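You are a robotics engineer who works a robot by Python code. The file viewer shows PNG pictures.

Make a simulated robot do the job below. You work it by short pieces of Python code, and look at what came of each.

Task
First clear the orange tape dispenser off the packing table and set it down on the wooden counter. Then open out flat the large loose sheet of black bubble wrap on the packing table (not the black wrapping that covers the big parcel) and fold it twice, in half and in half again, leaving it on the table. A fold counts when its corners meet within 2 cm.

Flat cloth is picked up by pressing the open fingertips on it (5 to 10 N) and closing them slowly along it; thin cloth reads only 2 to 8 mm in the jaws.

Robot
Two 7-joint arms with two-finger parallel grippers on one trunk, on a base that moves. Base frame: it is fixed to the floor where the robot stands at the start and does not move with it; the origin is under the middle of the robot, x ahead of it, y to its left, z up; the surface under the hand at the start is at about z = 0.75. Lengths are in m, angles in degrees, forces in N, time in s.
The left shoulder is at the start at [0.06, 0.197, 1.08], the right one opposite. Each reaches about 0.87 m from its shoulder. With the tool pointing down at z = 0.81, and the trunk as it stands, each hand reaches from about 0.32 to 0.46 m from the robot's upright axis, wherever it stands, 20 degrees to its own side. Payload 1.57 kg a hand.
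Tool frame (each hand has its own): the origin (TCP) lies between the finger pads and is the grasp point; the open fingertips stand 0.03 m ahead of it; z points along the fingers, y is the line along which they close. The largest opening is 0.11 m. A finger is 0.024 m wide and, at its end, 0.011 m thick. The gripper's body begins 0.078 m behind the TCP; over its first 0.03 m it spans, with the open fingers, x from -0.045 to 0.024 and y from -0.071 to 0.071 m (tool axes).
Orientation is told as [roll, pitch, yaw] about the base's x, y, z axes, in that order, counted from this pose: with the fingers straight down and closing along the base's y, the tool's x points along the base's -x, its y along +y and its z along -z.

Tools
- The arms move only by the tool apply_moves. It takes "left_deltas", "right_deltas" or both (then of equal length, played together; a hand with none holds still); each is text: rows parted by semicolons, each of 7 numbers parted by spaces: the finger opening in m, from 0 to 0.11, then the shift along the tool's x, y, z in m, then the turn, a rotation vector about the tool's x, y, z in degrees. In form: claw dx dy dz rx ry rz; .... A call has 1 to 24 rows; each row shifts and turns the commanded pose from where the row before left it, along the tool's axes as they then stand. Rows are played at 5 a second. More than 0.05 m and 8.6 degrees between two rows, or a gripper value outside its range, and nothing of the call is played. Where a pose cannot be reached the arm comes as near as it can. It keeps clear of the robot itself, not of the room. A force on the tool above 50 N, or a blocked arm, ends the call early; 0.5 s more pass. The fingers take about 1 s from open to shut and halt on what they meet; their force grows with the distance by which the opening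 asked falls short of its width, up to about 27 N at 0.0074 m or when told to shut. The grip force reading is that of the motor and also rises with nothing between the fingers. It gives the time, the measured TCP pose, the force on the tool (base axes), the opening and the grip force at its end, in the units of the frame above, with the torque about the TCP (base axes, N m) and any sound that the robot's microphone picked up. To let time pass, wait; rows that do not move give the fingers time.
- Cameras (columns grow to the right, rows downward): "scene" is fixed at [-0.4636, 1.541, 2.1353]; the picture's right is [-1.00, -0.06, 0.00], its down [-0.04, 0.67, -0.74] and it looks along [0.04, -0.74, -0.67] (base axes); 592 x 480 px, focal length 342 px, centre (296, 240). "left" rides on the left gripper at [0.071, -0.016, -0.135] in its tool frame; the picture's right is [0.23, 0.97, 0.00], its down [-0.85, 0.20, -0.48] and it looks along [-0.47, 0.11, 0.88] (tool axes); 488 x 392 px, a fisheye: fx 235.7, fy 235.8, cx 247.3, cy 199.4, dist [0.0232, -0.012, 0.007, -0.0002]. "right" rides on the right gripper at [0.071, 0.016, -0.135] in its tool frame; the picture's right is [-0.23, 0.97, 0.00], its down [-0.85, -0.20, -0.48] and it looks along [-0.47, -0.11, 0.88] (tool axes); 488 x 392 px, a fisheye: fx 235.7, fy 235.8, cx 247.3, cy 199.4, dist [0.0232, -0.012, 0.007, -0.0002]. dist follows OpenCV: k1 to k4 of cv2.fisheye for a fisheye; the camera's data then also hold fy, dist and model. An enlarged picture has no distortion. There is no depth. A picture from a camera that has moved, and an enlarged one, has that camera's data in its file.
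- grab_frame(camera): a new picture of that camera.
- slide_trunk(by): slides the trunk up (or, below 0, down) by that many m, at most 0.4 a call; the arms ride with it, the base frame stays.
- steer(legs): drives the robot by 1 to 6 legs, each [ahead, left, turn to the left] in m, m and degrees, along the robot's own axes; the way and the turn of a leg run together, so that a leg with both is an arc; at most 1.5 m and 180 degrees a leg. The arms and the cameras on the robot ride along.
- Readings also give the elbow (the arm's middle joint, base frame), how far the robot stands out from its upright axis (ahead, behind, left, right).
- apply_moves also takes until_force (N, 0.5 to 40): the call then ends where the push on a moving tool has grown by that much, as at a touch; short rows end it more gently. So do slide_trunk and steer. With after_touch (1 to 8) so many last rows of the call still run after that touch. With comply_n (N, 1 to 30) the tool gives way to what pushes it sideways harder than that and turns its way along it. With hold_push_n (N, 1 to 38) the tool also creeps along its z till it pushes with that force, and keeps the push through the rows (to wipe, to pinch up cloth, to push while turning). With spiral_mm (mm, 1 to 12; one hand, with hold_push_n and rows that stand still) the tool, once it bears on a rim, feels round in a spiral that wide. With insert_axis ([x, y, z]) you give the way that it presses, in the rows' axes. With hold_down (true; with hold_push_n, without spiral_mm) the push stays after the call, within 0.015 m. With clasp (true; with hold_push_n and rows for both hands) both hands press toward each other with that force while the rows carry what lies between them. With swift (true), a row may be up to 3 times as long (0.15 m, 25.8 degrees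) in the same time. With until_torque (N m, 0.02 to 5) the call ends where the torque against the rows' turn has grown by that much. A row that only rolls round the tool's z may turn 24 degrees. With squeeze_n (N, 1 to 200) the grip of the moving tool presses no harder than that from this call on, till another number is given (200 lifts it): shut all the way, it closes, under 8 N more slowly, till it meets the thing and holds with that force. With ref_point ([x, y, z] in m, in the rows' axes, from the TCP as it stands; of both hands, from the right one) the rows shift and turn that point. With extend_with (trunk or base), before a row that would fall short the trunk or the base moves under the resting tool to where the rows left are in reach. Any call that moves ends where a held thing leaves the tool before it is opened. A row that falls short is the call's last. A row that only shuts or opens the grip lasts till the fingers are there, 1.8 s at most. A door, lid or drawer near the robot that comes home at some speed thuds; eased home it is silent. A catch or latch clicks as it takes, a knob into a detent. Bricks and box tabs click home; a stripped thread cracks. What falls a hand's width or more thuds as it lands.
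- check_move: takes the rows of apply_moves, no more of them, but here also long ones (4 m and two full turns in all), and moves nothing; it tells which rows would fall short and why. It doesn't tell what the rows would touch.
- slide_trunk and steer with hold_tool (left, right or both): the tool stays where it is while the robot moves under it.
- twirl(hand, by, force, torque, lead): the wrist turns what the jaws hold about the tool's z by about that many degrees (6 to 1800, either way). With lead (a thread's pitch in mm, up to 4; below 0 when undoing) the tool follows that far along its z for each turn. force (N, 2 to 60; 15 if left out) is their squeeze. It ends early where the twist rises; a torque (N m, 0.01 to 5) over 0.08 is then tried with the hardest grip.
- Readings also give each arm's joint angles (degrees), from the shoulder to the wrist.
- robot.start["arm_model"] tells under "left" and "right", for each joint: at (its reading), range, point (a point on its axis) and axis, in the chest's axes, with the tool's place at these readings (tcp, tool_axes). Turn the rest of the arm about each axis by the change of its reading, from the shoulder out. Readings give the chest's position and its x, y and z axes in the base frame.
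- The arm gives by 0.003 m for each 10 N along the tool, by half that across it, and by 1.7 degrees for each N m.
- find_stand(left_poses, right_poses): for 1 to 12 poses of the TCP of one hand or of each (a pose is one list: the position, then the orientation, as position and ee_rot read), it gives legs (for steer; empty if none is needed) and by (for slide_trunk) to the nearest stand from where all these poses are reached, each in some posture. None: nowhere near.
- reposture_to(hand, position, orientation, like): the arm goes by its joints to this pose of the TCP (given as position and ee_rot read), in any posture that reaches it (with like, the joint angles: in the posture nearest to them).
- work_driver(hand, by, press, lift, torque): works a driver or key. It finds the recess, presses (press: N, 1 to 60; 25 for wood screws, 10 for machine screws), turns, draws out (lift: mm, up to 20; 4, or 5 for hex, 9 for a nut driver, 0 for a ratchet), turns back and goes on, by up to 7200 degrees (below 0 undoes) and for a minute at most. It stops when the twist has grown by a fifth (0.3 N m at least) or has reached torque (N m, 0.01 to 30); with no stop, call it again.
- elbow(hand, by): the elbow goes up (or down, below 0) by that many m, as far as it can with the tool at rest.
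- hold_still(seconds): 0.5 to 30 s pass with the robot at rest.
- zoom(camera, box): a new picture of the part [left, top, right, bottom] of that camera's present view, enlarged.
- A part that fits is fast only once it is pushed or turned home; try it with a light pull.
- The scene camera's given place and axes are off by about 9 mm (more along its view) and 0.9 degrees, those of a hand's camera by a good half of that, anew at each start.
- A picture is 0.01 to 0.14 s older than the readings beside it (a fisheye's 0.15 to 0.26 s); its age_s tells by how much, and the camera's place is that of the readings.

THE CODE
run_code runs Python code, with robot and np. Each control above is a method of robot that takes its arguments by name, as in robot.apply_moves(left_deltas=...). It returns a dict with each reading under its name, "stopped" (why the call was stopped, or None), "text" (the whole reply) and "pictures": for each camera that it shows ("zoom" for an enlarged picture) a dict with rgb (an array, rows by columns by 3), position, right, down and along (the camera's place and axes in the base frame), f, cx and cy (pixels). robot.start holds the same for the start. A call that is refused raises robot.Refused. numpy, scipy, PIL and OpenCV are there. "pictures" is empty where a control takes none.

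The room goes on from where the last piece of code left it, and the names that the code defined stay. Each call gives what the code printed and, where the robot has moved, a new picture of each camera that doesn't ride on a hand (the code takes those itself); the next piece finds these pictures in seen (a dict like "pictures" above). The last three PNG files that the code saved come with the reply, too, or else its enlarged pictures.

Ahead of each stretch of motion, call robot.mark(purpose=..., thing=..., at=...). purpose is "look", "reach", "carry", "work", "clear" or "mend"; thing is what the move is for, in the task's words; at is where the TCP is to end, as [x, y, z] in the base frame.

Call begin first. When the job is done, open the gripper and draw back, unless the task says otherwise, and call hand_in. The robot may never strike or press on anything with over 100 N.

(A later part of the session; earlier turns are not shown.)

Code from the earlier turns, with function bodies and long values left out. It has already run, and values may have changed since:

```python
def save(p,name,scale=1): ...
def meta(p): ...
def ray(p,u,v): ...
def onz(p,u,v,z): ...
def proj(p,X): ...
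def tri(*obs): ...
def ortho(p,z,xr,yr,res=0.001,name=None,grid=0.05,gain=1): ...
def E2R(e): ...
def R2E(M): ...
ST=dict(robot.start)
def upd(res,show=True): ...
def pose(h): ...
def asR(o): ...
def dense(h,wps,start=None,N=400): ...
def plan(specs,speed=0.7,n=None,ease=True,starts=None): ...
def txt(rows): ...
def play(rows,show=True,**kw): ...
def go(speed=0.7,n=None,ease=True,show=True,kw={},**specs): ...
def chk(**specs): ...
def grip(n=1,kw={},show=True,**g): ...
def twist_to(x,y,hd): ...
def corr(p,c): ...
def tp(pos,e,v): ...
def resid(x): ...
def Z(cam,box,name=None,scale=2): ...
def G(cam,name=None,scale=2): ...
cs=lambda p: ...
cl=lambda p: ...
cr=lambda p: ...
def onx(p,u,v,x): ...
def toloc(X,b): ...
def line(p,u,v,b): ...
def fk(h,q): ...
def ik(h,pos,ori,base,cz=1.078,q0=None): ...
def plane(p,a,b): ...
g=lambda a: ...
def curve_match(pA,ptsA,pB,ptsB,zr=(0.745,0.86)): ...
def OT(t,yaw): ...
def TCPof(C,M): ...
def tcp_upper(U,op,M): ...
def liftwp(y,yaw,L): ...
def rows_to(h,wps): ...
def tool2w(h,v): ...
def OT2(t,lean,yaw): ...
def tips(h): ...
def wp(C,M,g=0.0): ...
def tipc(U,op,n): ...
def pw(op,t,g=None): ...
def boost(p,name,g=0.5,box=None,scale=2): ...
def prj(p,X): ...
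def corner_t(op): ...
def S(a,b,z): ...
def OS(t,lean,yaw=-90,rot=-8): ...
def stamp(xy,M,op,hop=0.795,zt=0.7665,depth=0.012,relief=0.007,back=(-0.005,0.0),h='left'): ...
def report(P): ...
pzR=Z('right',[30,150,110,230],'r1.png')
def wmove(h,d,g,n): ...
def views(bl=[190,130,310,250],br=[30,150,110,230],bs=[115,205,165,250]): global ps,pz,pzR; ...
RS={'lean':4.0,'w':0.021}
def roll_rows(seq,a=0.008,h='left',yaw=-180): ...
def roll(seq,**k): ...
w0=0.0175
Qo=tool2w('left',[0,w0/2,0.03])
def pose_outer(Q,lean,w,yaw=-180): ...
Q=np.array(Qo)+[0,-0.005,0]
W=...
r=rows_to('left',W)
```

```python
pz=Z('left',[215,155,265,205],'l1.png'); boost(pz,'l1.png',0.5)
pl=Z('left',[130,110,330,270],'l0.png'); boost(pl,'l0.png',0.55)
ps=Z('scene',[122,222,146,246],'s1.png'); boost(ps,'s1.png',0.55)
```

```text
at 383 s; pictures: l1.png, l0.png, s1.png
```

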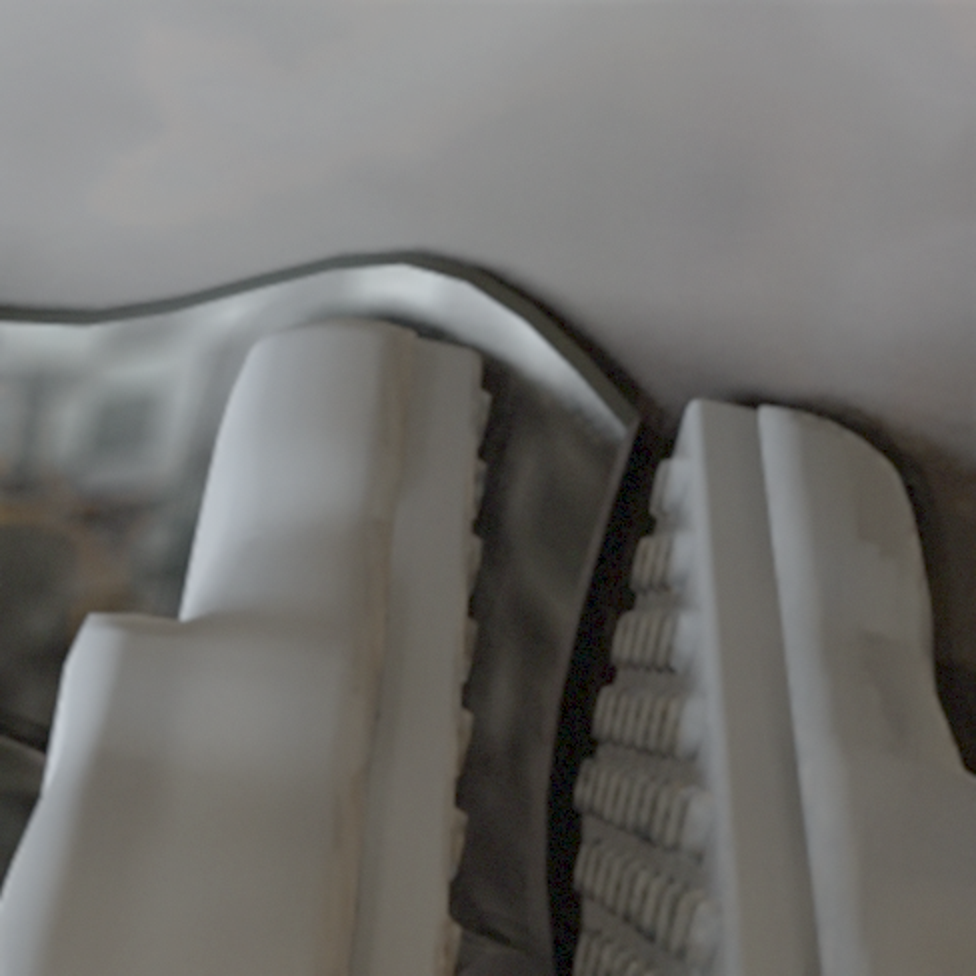

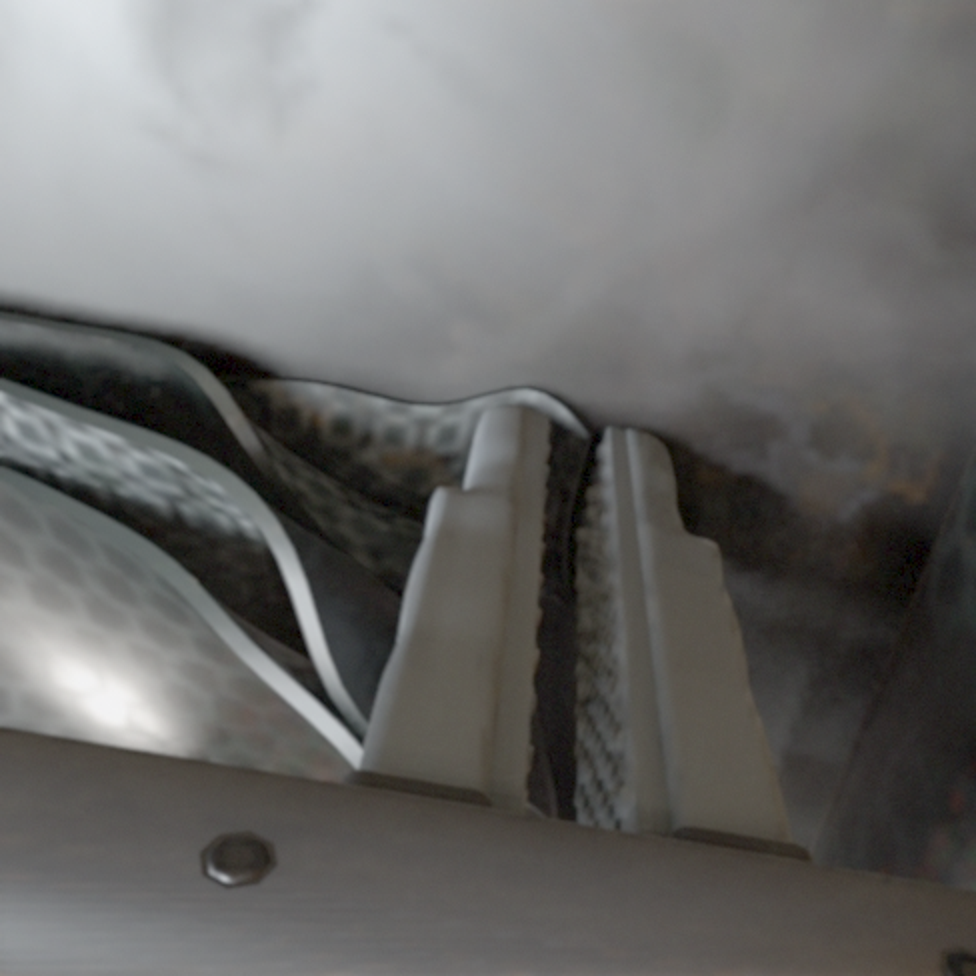

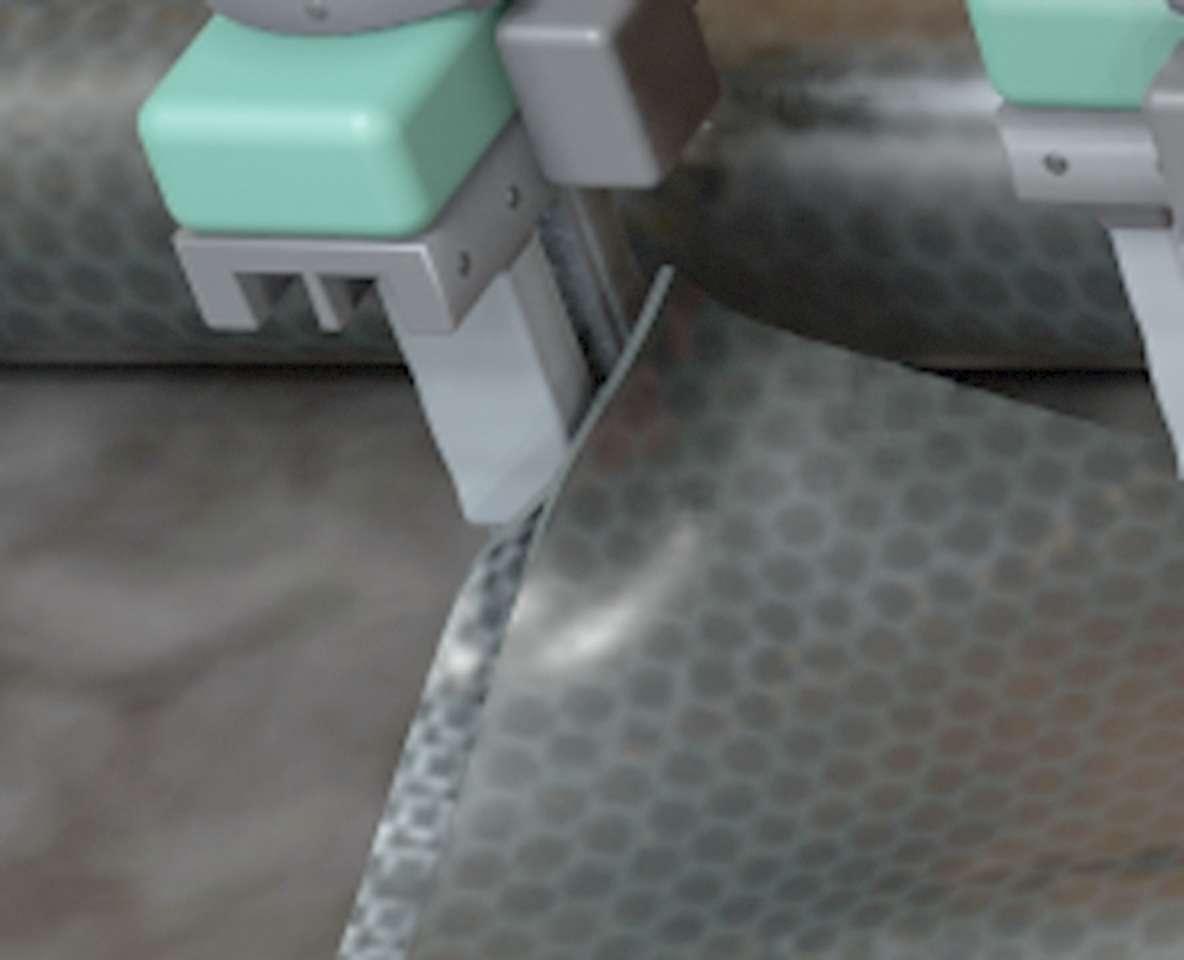

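```python
t0=tips('left'); M0=OT2(0,3,-180)
W=[wp(t0+[0,-0.008,0.005],M0,0.024),wp(t0+[0.002,-0.015,0.011],M0,0.038),wp([0.628,0.028,0.765],M0,0.042),wp([0.648,0.028,0.775],OT2(-2,1,-180),0.05),wp([0.662,0.028,0.797],OT2(-5,0,-180),0.06)]
rows=plan({'left':W},speed=0.25,ease=False); print(len(rows['left']))
print(robot.check_move(left_deltas=txt(rows['left']))['text'])
robot.mark(purpose='clear',thing='bottom corner of the folded bubble wrap sheet',at=W[-1][0].round(3).tolist())
res=play(rows); print(tips('left').round(4))
views(bl=[200,150,300,250],br=[35,155,105,225])
```

```text
7
every row is in reach
t 385.3 stopped: None
  left [0.6637, 0.0308, 0.8229] [-0.2, -4.9, 180.0] F [0.4, 0.2, 0.6] op 0.0601 gf 0.0 q [5.1, 61.8, 39.2, 73.4, -37.6, 62.7, -141.5]
  right [0.4407, 0.044, 0.7931] [-0.9, -5.8, 90.4] F [0.3, -0.3, 11.5] op 0.0596 gf 0.2 q [-3.1, 45.4, 42.4, 124.1, -61.1, 28.2, 1.5]
  base [0.1089, -0.0063, 0.1] chest [0.1104, -0.0094, 1.0803]
   ["left joints allow a turn about the tool's z of: [40.0, -280.0]", 'stops so far: 1']
[0.6611 0.0309 0.793 ]
at 385 s; pictures: scene, l1.png, r1.png, s1.png
```

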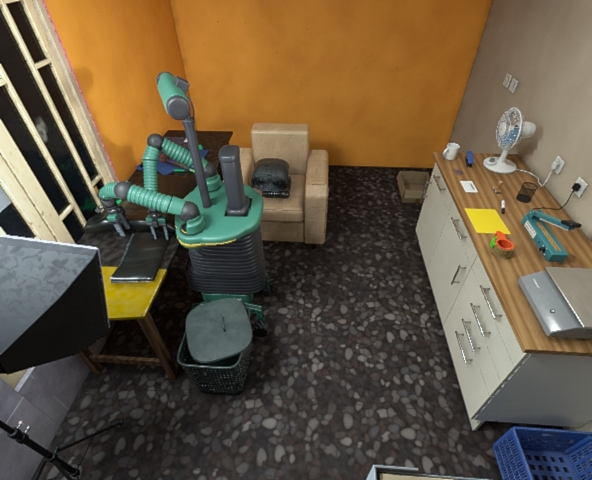

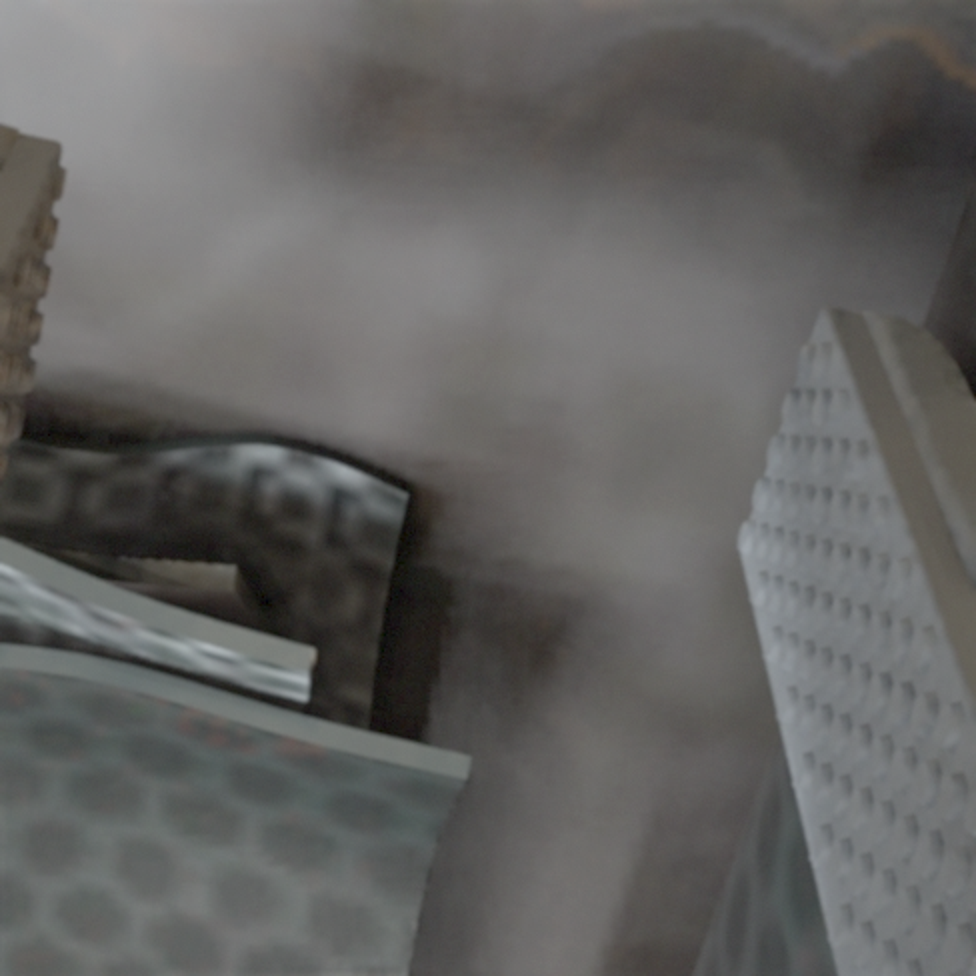

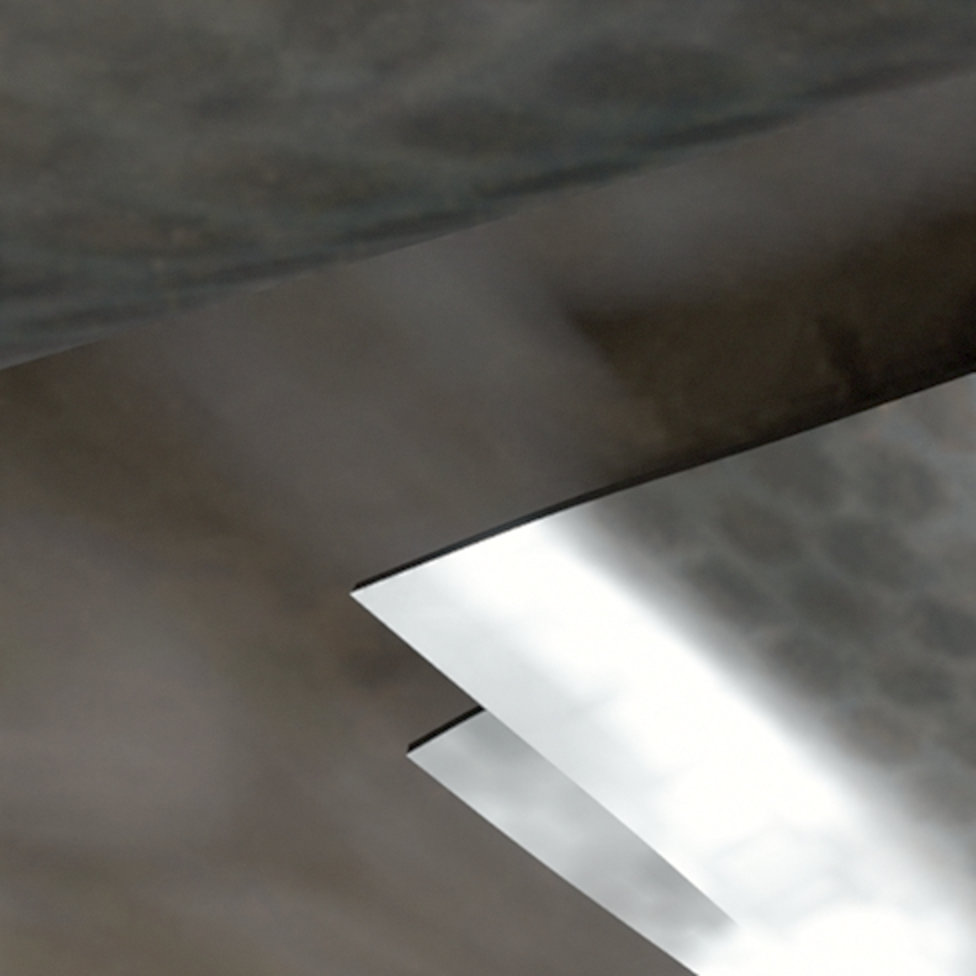

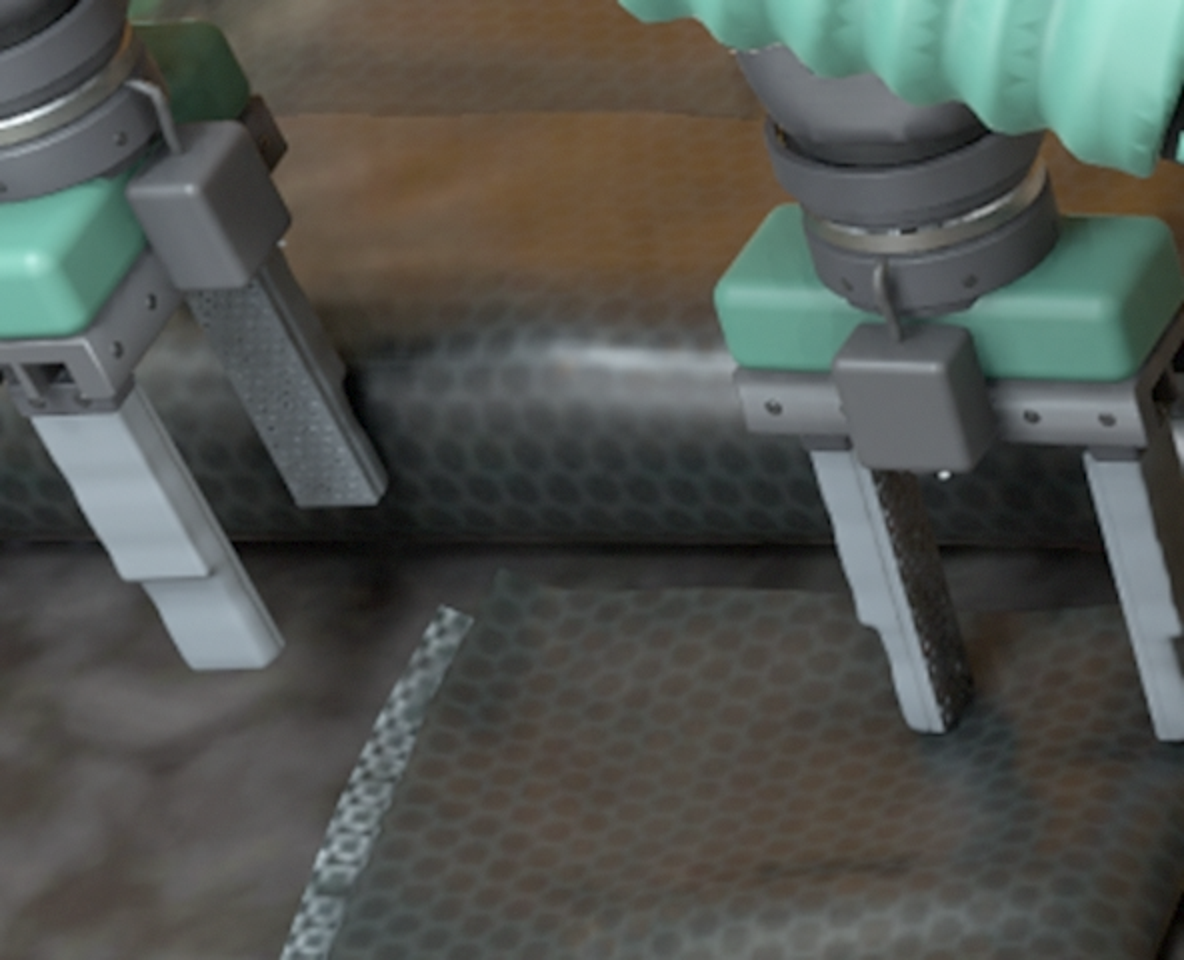

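```python
pzA=Z('left',[205,185,255,235],'l1.png'); boost(pzA,'l1.png',0.5)
plA=Z('left',[120,130,300,270],'l0.png'); boost(plA,'l0.png',0.5)
print('L3',tri((pz,315/2,664/2),(pzR,406/2,754/2)),'L4',tri((pz,467/2,780/2),(pzR,350/2,594/2)))
for nm,uv in {'L1':(408,493),'L2':(238,575)}.items():
    print(nm,[onz(pz,uv[0]/2,uv[1]/2,z).round(4).tolist() for z in (0.752,0.757,0.765,0.77,0.777)])
```

```text
L3 (array([0.6212, 0.0333, 0.7849]), [0.0024, 0.0024]) L4 (array([0.611 , 0.0159, 0.7847]), [0.0019, 0.0019])
L1 [[0.6213, 0.0232, 0.752], [0.6246, 0.0238, 0.757], [0.6298, 0.0246, 0.765], [0.633, 0.0251, 0.77], [0.6376, 0.0258, 0.777]]
L2 [[0.6065, 0.039, 0.752], [0.6101, 0.0391, 0.757], [0.616, 0.0393, 0.765], [0.6196, 0.0394, 0.77], [0.6247, 0.0396, 0.777]]
at 385 s; pictures: l1.png, l0.png
```

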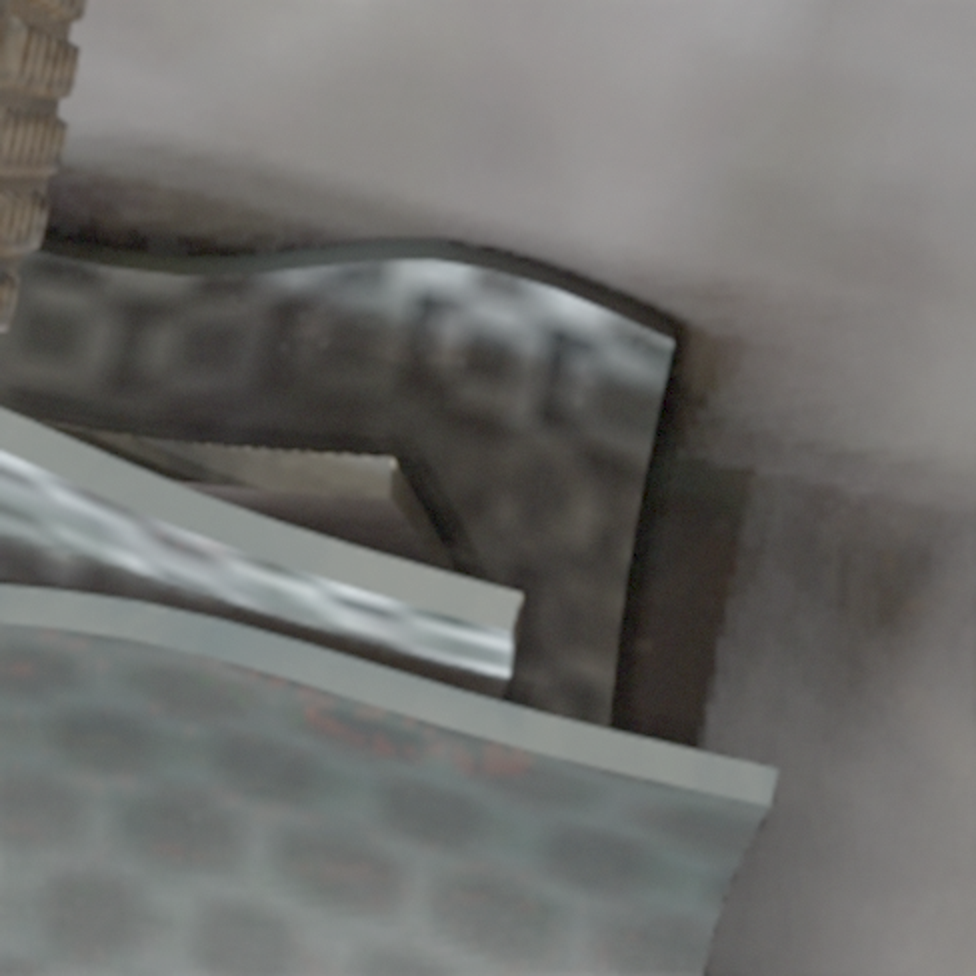

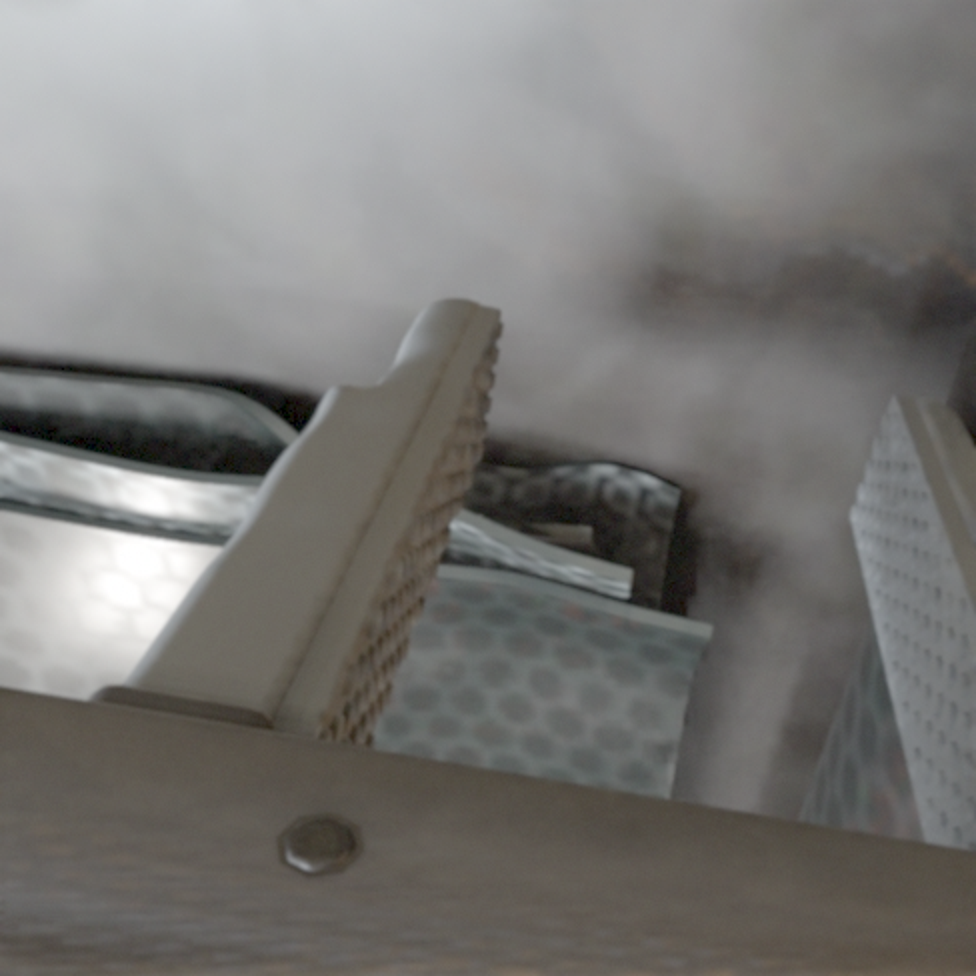

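```python
Ml=OT2(0,9,-180); w=0.042; yc=0.047-w/2
W=[wp([0.635,yc+0.002,0.801],OT2(-2,5,-180),0.05),wp([0.608,yc,0.795],Ml,w),wp([0.603,yc,0.780],Ml,w),wp([0.603,yc,0.764],Ml,w)]
rows=plan({'left':W},speed=0.25,ease=True); print(len(rows['left']))
print(robot.check_move(left_deltas=txt(rows['left']))['text'])
robot.mark(purpose='reach',thing='top corner of the folded bubble wrap sheet',at=W[-1][0].round(3).tolist())
res=play(rows); print(tips('left').round(4),ST['left_moment'])
views(bl=[190,120,310,240],br=[35,150,115,230])
```

```text
9
every row is in reach
t 387.6 stopped: None
  left [0.6043, 0.022, 0.7944] [-9.1, 0.3, 179.9] F [-0.1, 0.2, 1.2] op 0.0417 gf 0.2 q [-2.7, 55.0, 32.3, 91.7, -45.7, 52.2, -123.2]
  right [0.4406, 0.0439, 0.7931] [-0.9, -5.8, 90.4] F [0.1, -0.3, 11.1] op 0.0596 gf 0.8 q [-3.1, 45.4, 42.4, 124.1, -61.1, 28.2, 1.4]
  base [0.1089, -0.0063, 0.1] chest [0.1101, -0.0095, 1.0803]
   ["left joints allow a turn about the tool's z of: [60.0, -170.0]", 'stops so far: 1']
[0.6045 0.0267 0.7648] [0.01, 0.01, -0.02]
at 388 s; pictures: scene, l1.png, r1.png, s1.png
```

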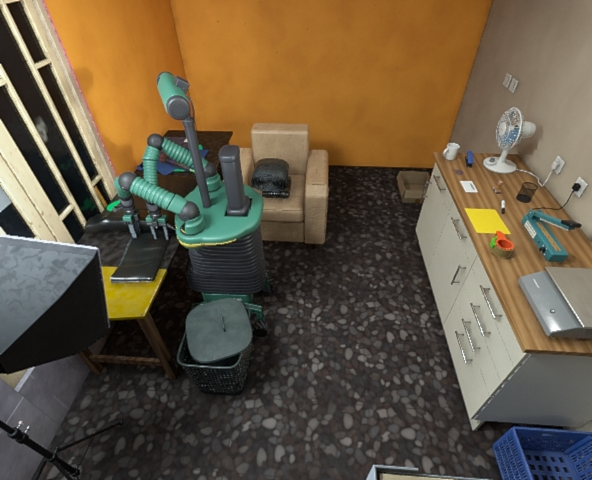

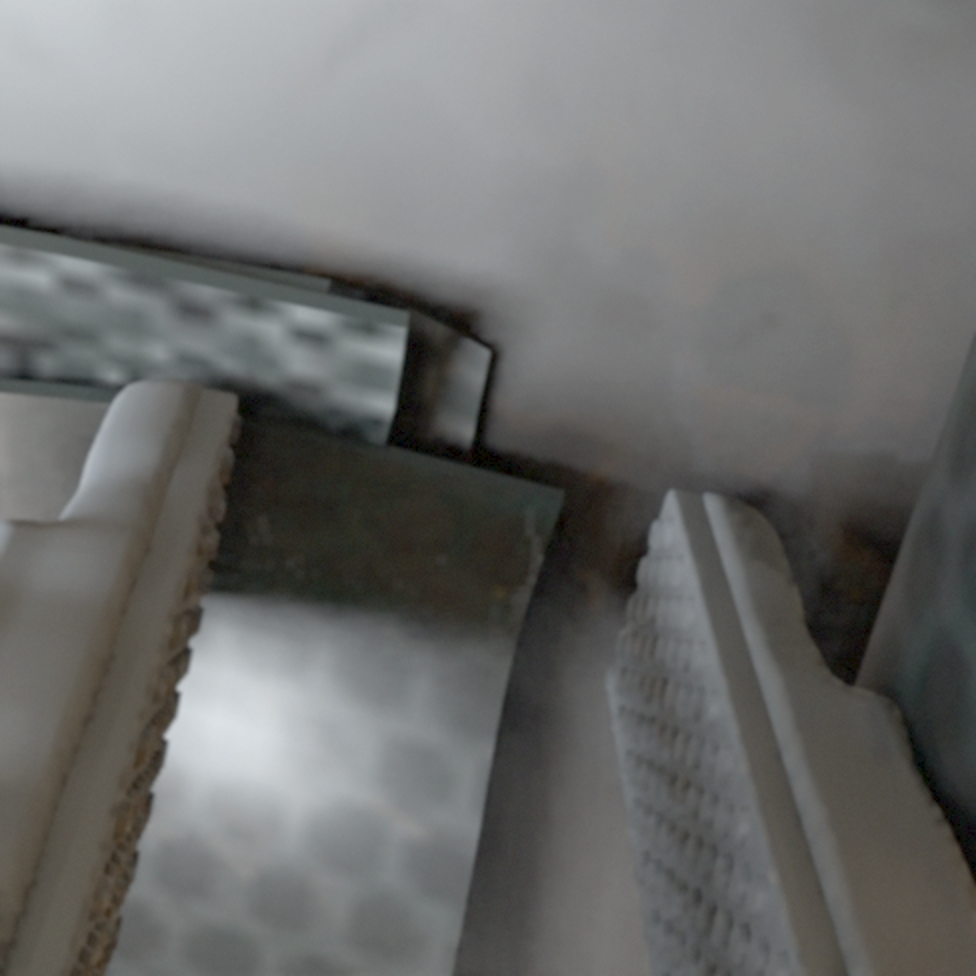

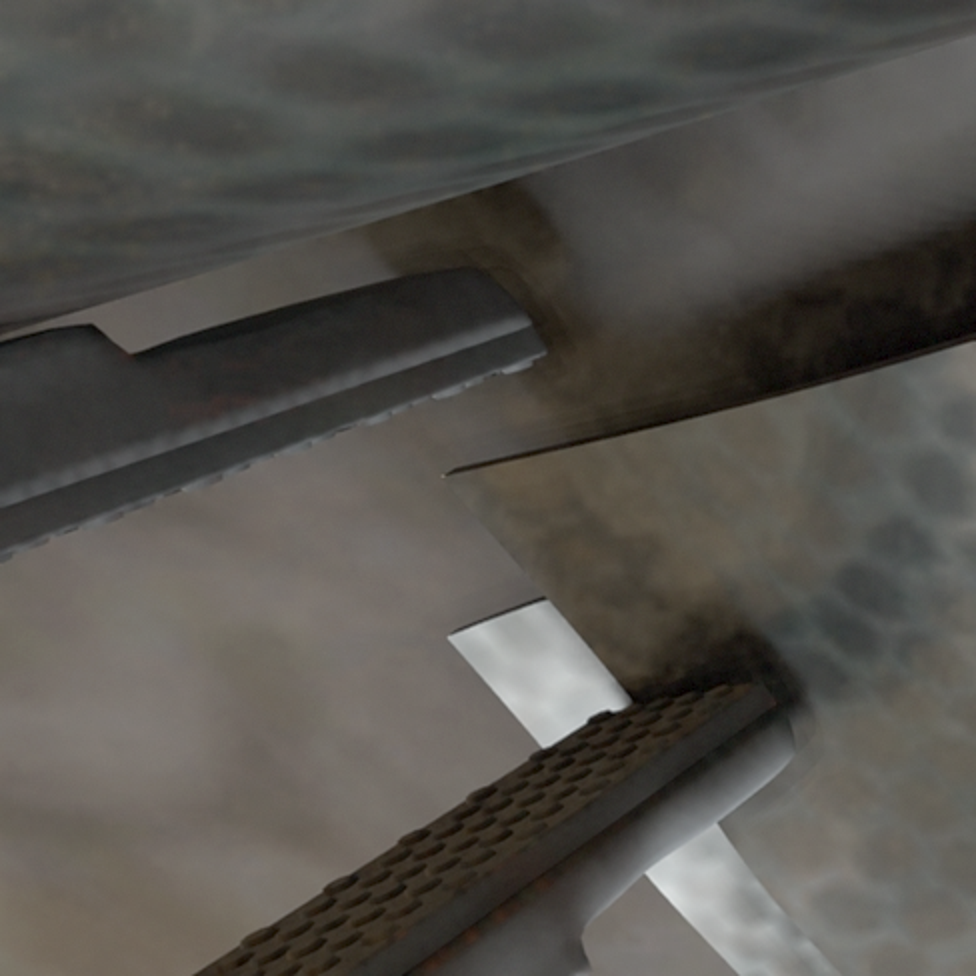

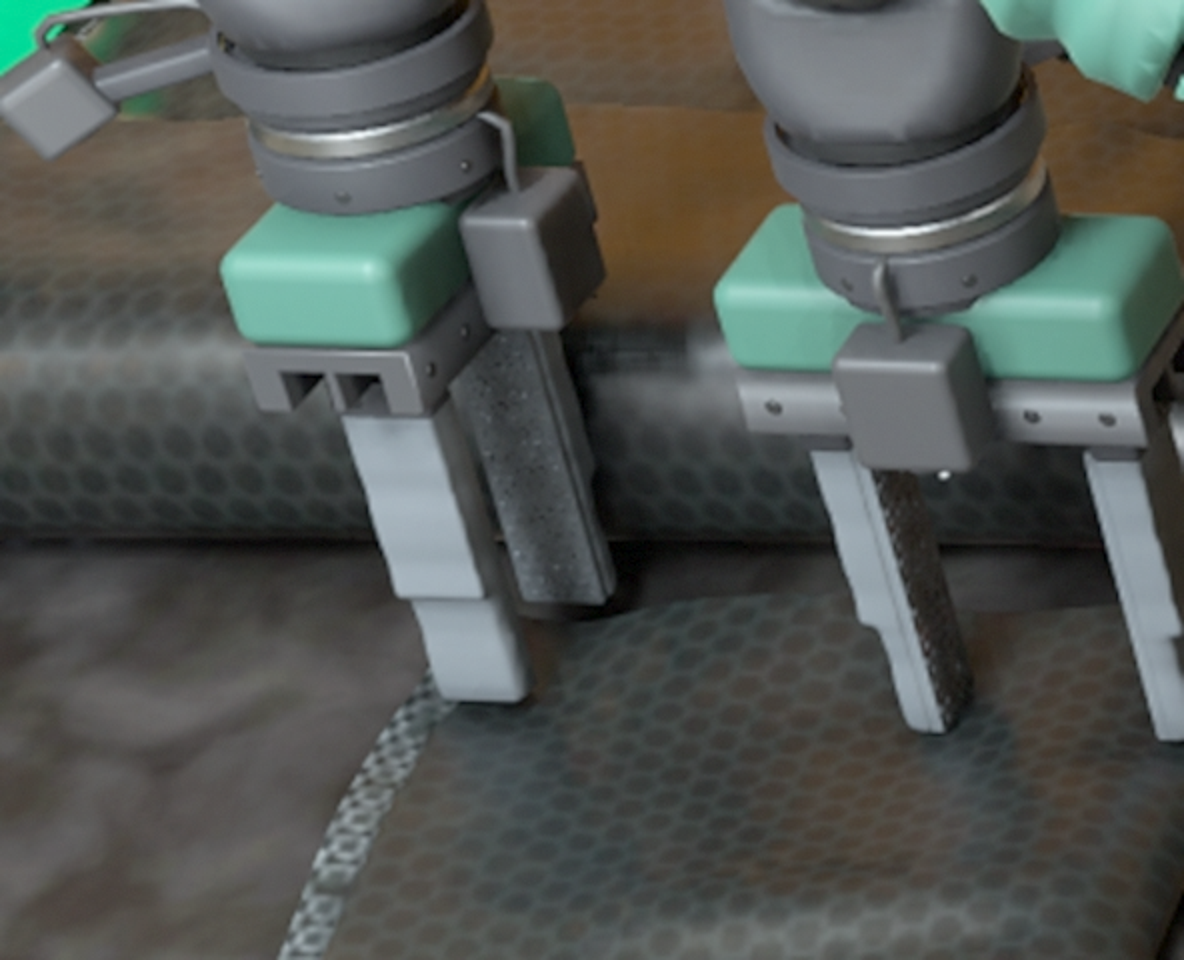

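```python
print('L4',tri((pz,562/2,492/2),(pzR,443/2,476/2)),'L3',tri((pz,408/2,324/2),(pzR,447/2,636/2)))
print('L1',onz(pz,491/2,351/2,0.752),'L2',onz(pz,330/2,285/2,0.758))
print('outer near corner',tri((pz,608/2,680/2),(pzR,547/2,352/2)),np.round(tool2w('left',[-0.012,0.021,0.03]),4))
print('inner',np.round(tool2w('left',[0.012,-0.021,0.03]),4))
```

```text
L4 (array([0.615 , 0.0148, 0.763 ]), [0.0017, 0.0017]) L3 (array([0.6283, 0.0331, 0.7661]), [0.002, 0.002])
L1 [0.62378576 0.02386857 0.752     ] L2 [0.62792047 0.04036342 0.758     ]
outer near corner (array([0.5948, 0.0048, 0.7598]), [0.0016, 0.0016]) [0.5924 0.006  0.7614]
inner [0.6165 0.0475 0.7682]
at 388 s; pictures: none, as the robot has not moved
```

```python
RS['lean'],RS['w']=9,0.042
robot.mark(purpose='work',thing='top corner of the folded bubble wrap sheet',at=[0.604,0.038,0.792])
roll([(10,0.042,[0,0.001,-0.0035]),(10,0.042,[0,0,-0.0035]),(10,0.038),(10,0.034),(10,0.030),(10,0.026)])
views(bl=[190,120,310,240],br=[35,150,115,230])
```

```text
t 389.1 stopped: None
  left [0.6038, 0.0292, 0.7886] [-10.2, 0.4, 179.9] F [-0.1, -1.0, 5.6] op 0.0252 gf 2.5 q [-2.8, 55.4, 31.4, 91.9, -46.5, 51.8, -123.1]
  right [0.4405, 0.0438, 0.7932] [-0.8, -5.9, 90.4] F [1.2, 1.4, 10.2] op 0.0596 gf 1.0 q [-3.1, 45.4, 42.4, 124.0, -61.2, 28.2, 1.4]
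  base [0.1089, -0.0063, 0.1] chest [0.1092, -0.0099, 1.0811]
   ["left joints allow a turn about the tool's z of: [60.0, -170.0]", 'stops so far: 1']
[0.604  0.0345 0.7591] [0.04, 0.02, 0.01]
at 389 s; pictures: scene, l1.png, r1.png, s1.png
```

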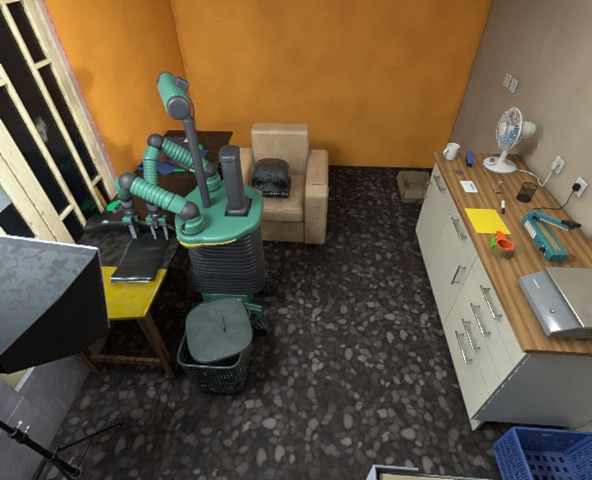

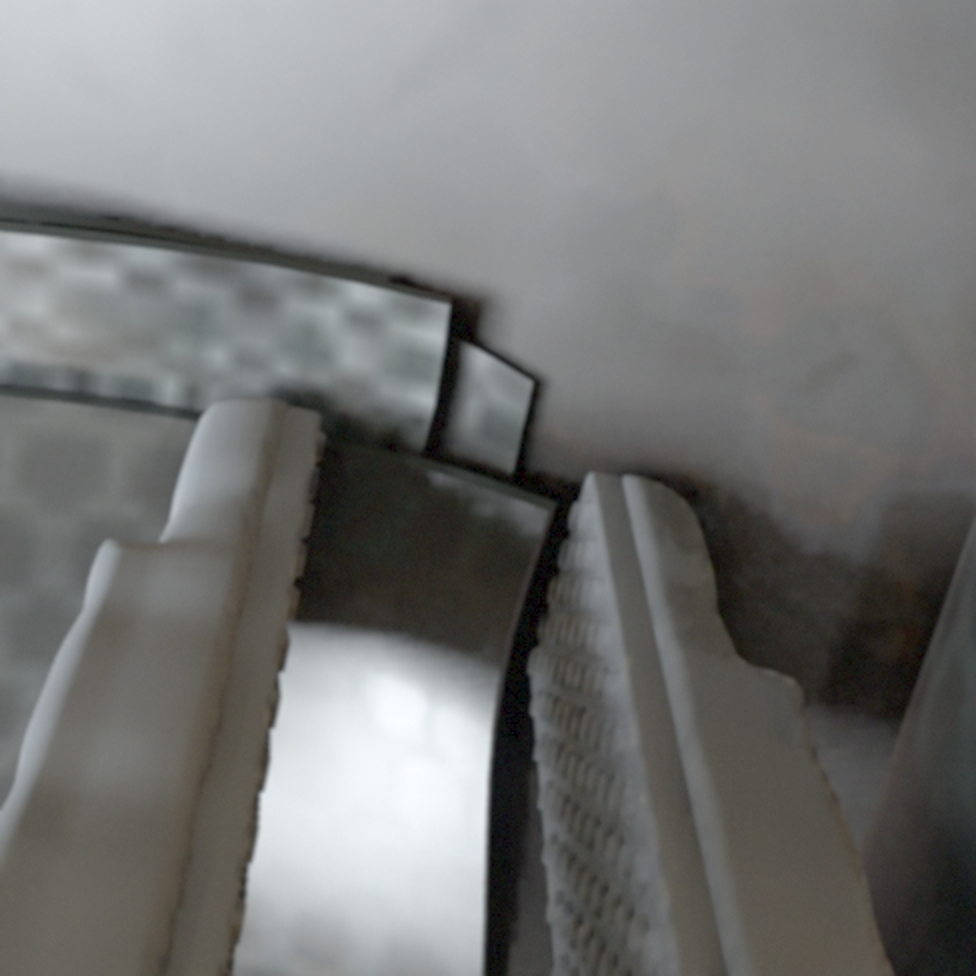

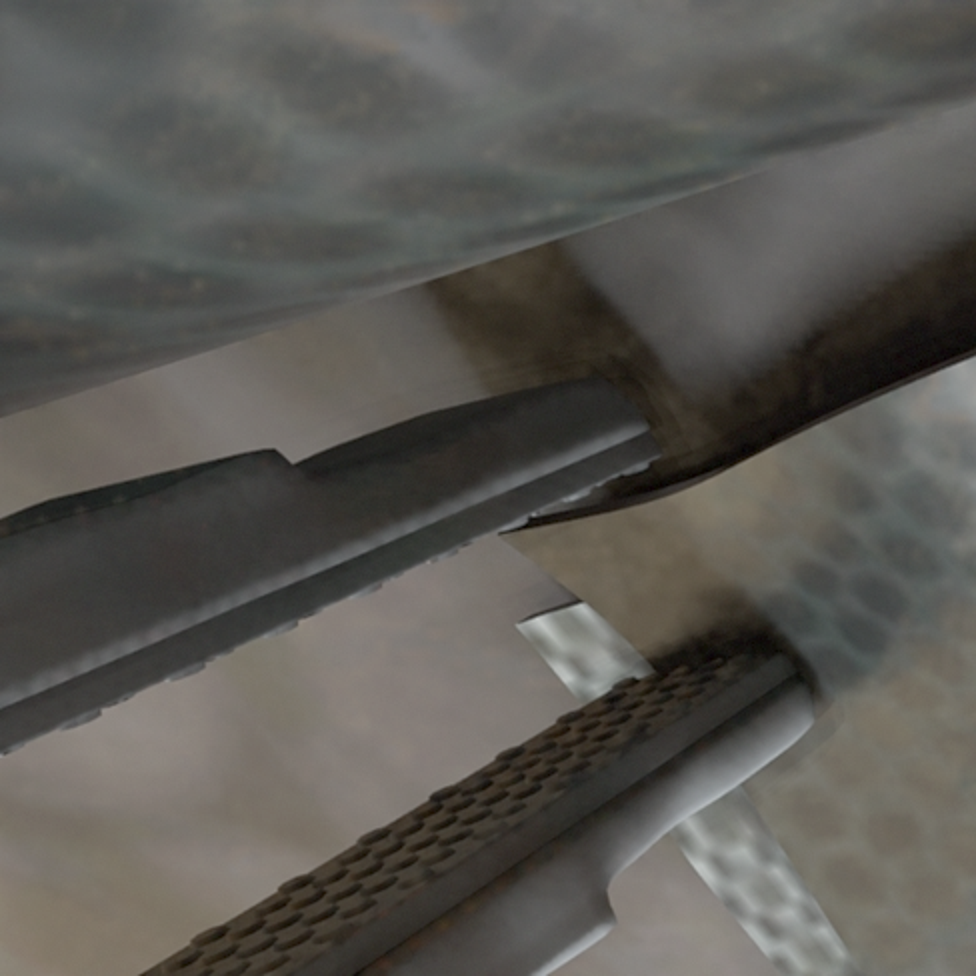

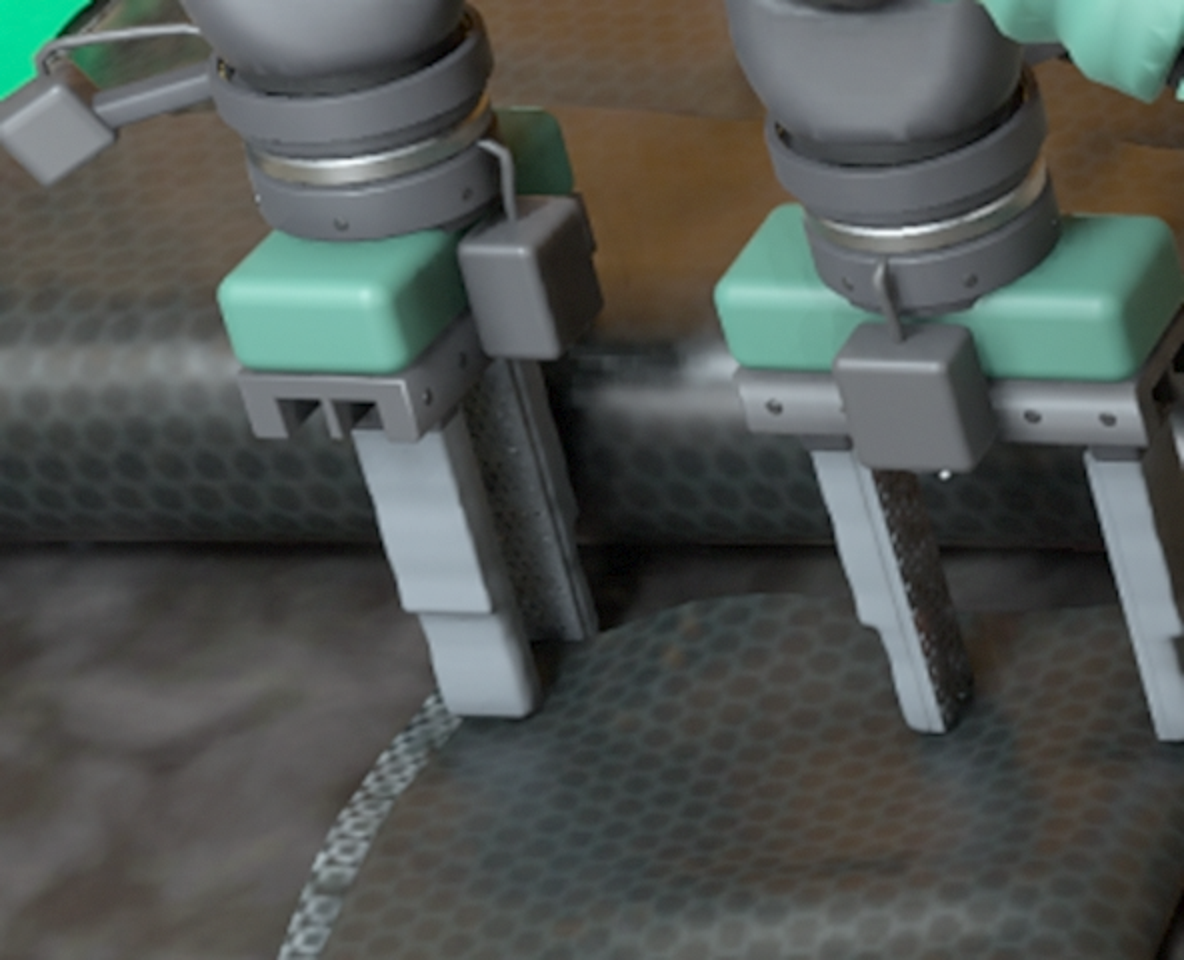

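```python
roll([(10,0.022,[0,0,-0.001]),(10,0.018,[0,0,-0.001]),(10,0.014),(10,0.010),(10,0.006)])
views(bl=[200,130,300,230],br=[35,150,115,230])
```

```text
t 390.6 stopped: None
  left [0.6049, 0.0391, 0.7914] [-10.3, 0.0, 179.8] F [0.4, 1.2, 8.8] op 0.0037 gf 19.8 q [-1.7, 54.9, 31.3, 92.7, -46.6, 51.7, -123.9]
  right [0.4406, 0.0439, 0.7932] [-0.8, -5.9, 90.4] F [0.4, 0.2, 9.7] op 0.0596 gf 0.4 q [-3.1, 45.5, 42.4, 124.0, -61.2, 28.2, 1.4]
  base [0.1089, -0.0063, 0.1] chest [0.1091, -0.01, 1.0811]
   ["left joints allow a turn about the tool's z of: [60.0, -180.0]", 'stops so far: 1']
[0.6049 0.0445 0.7619] [0.05, 0.1, 0.01]
at 391 s; pictures: scene, l1.png, r1.png, s1.png
```

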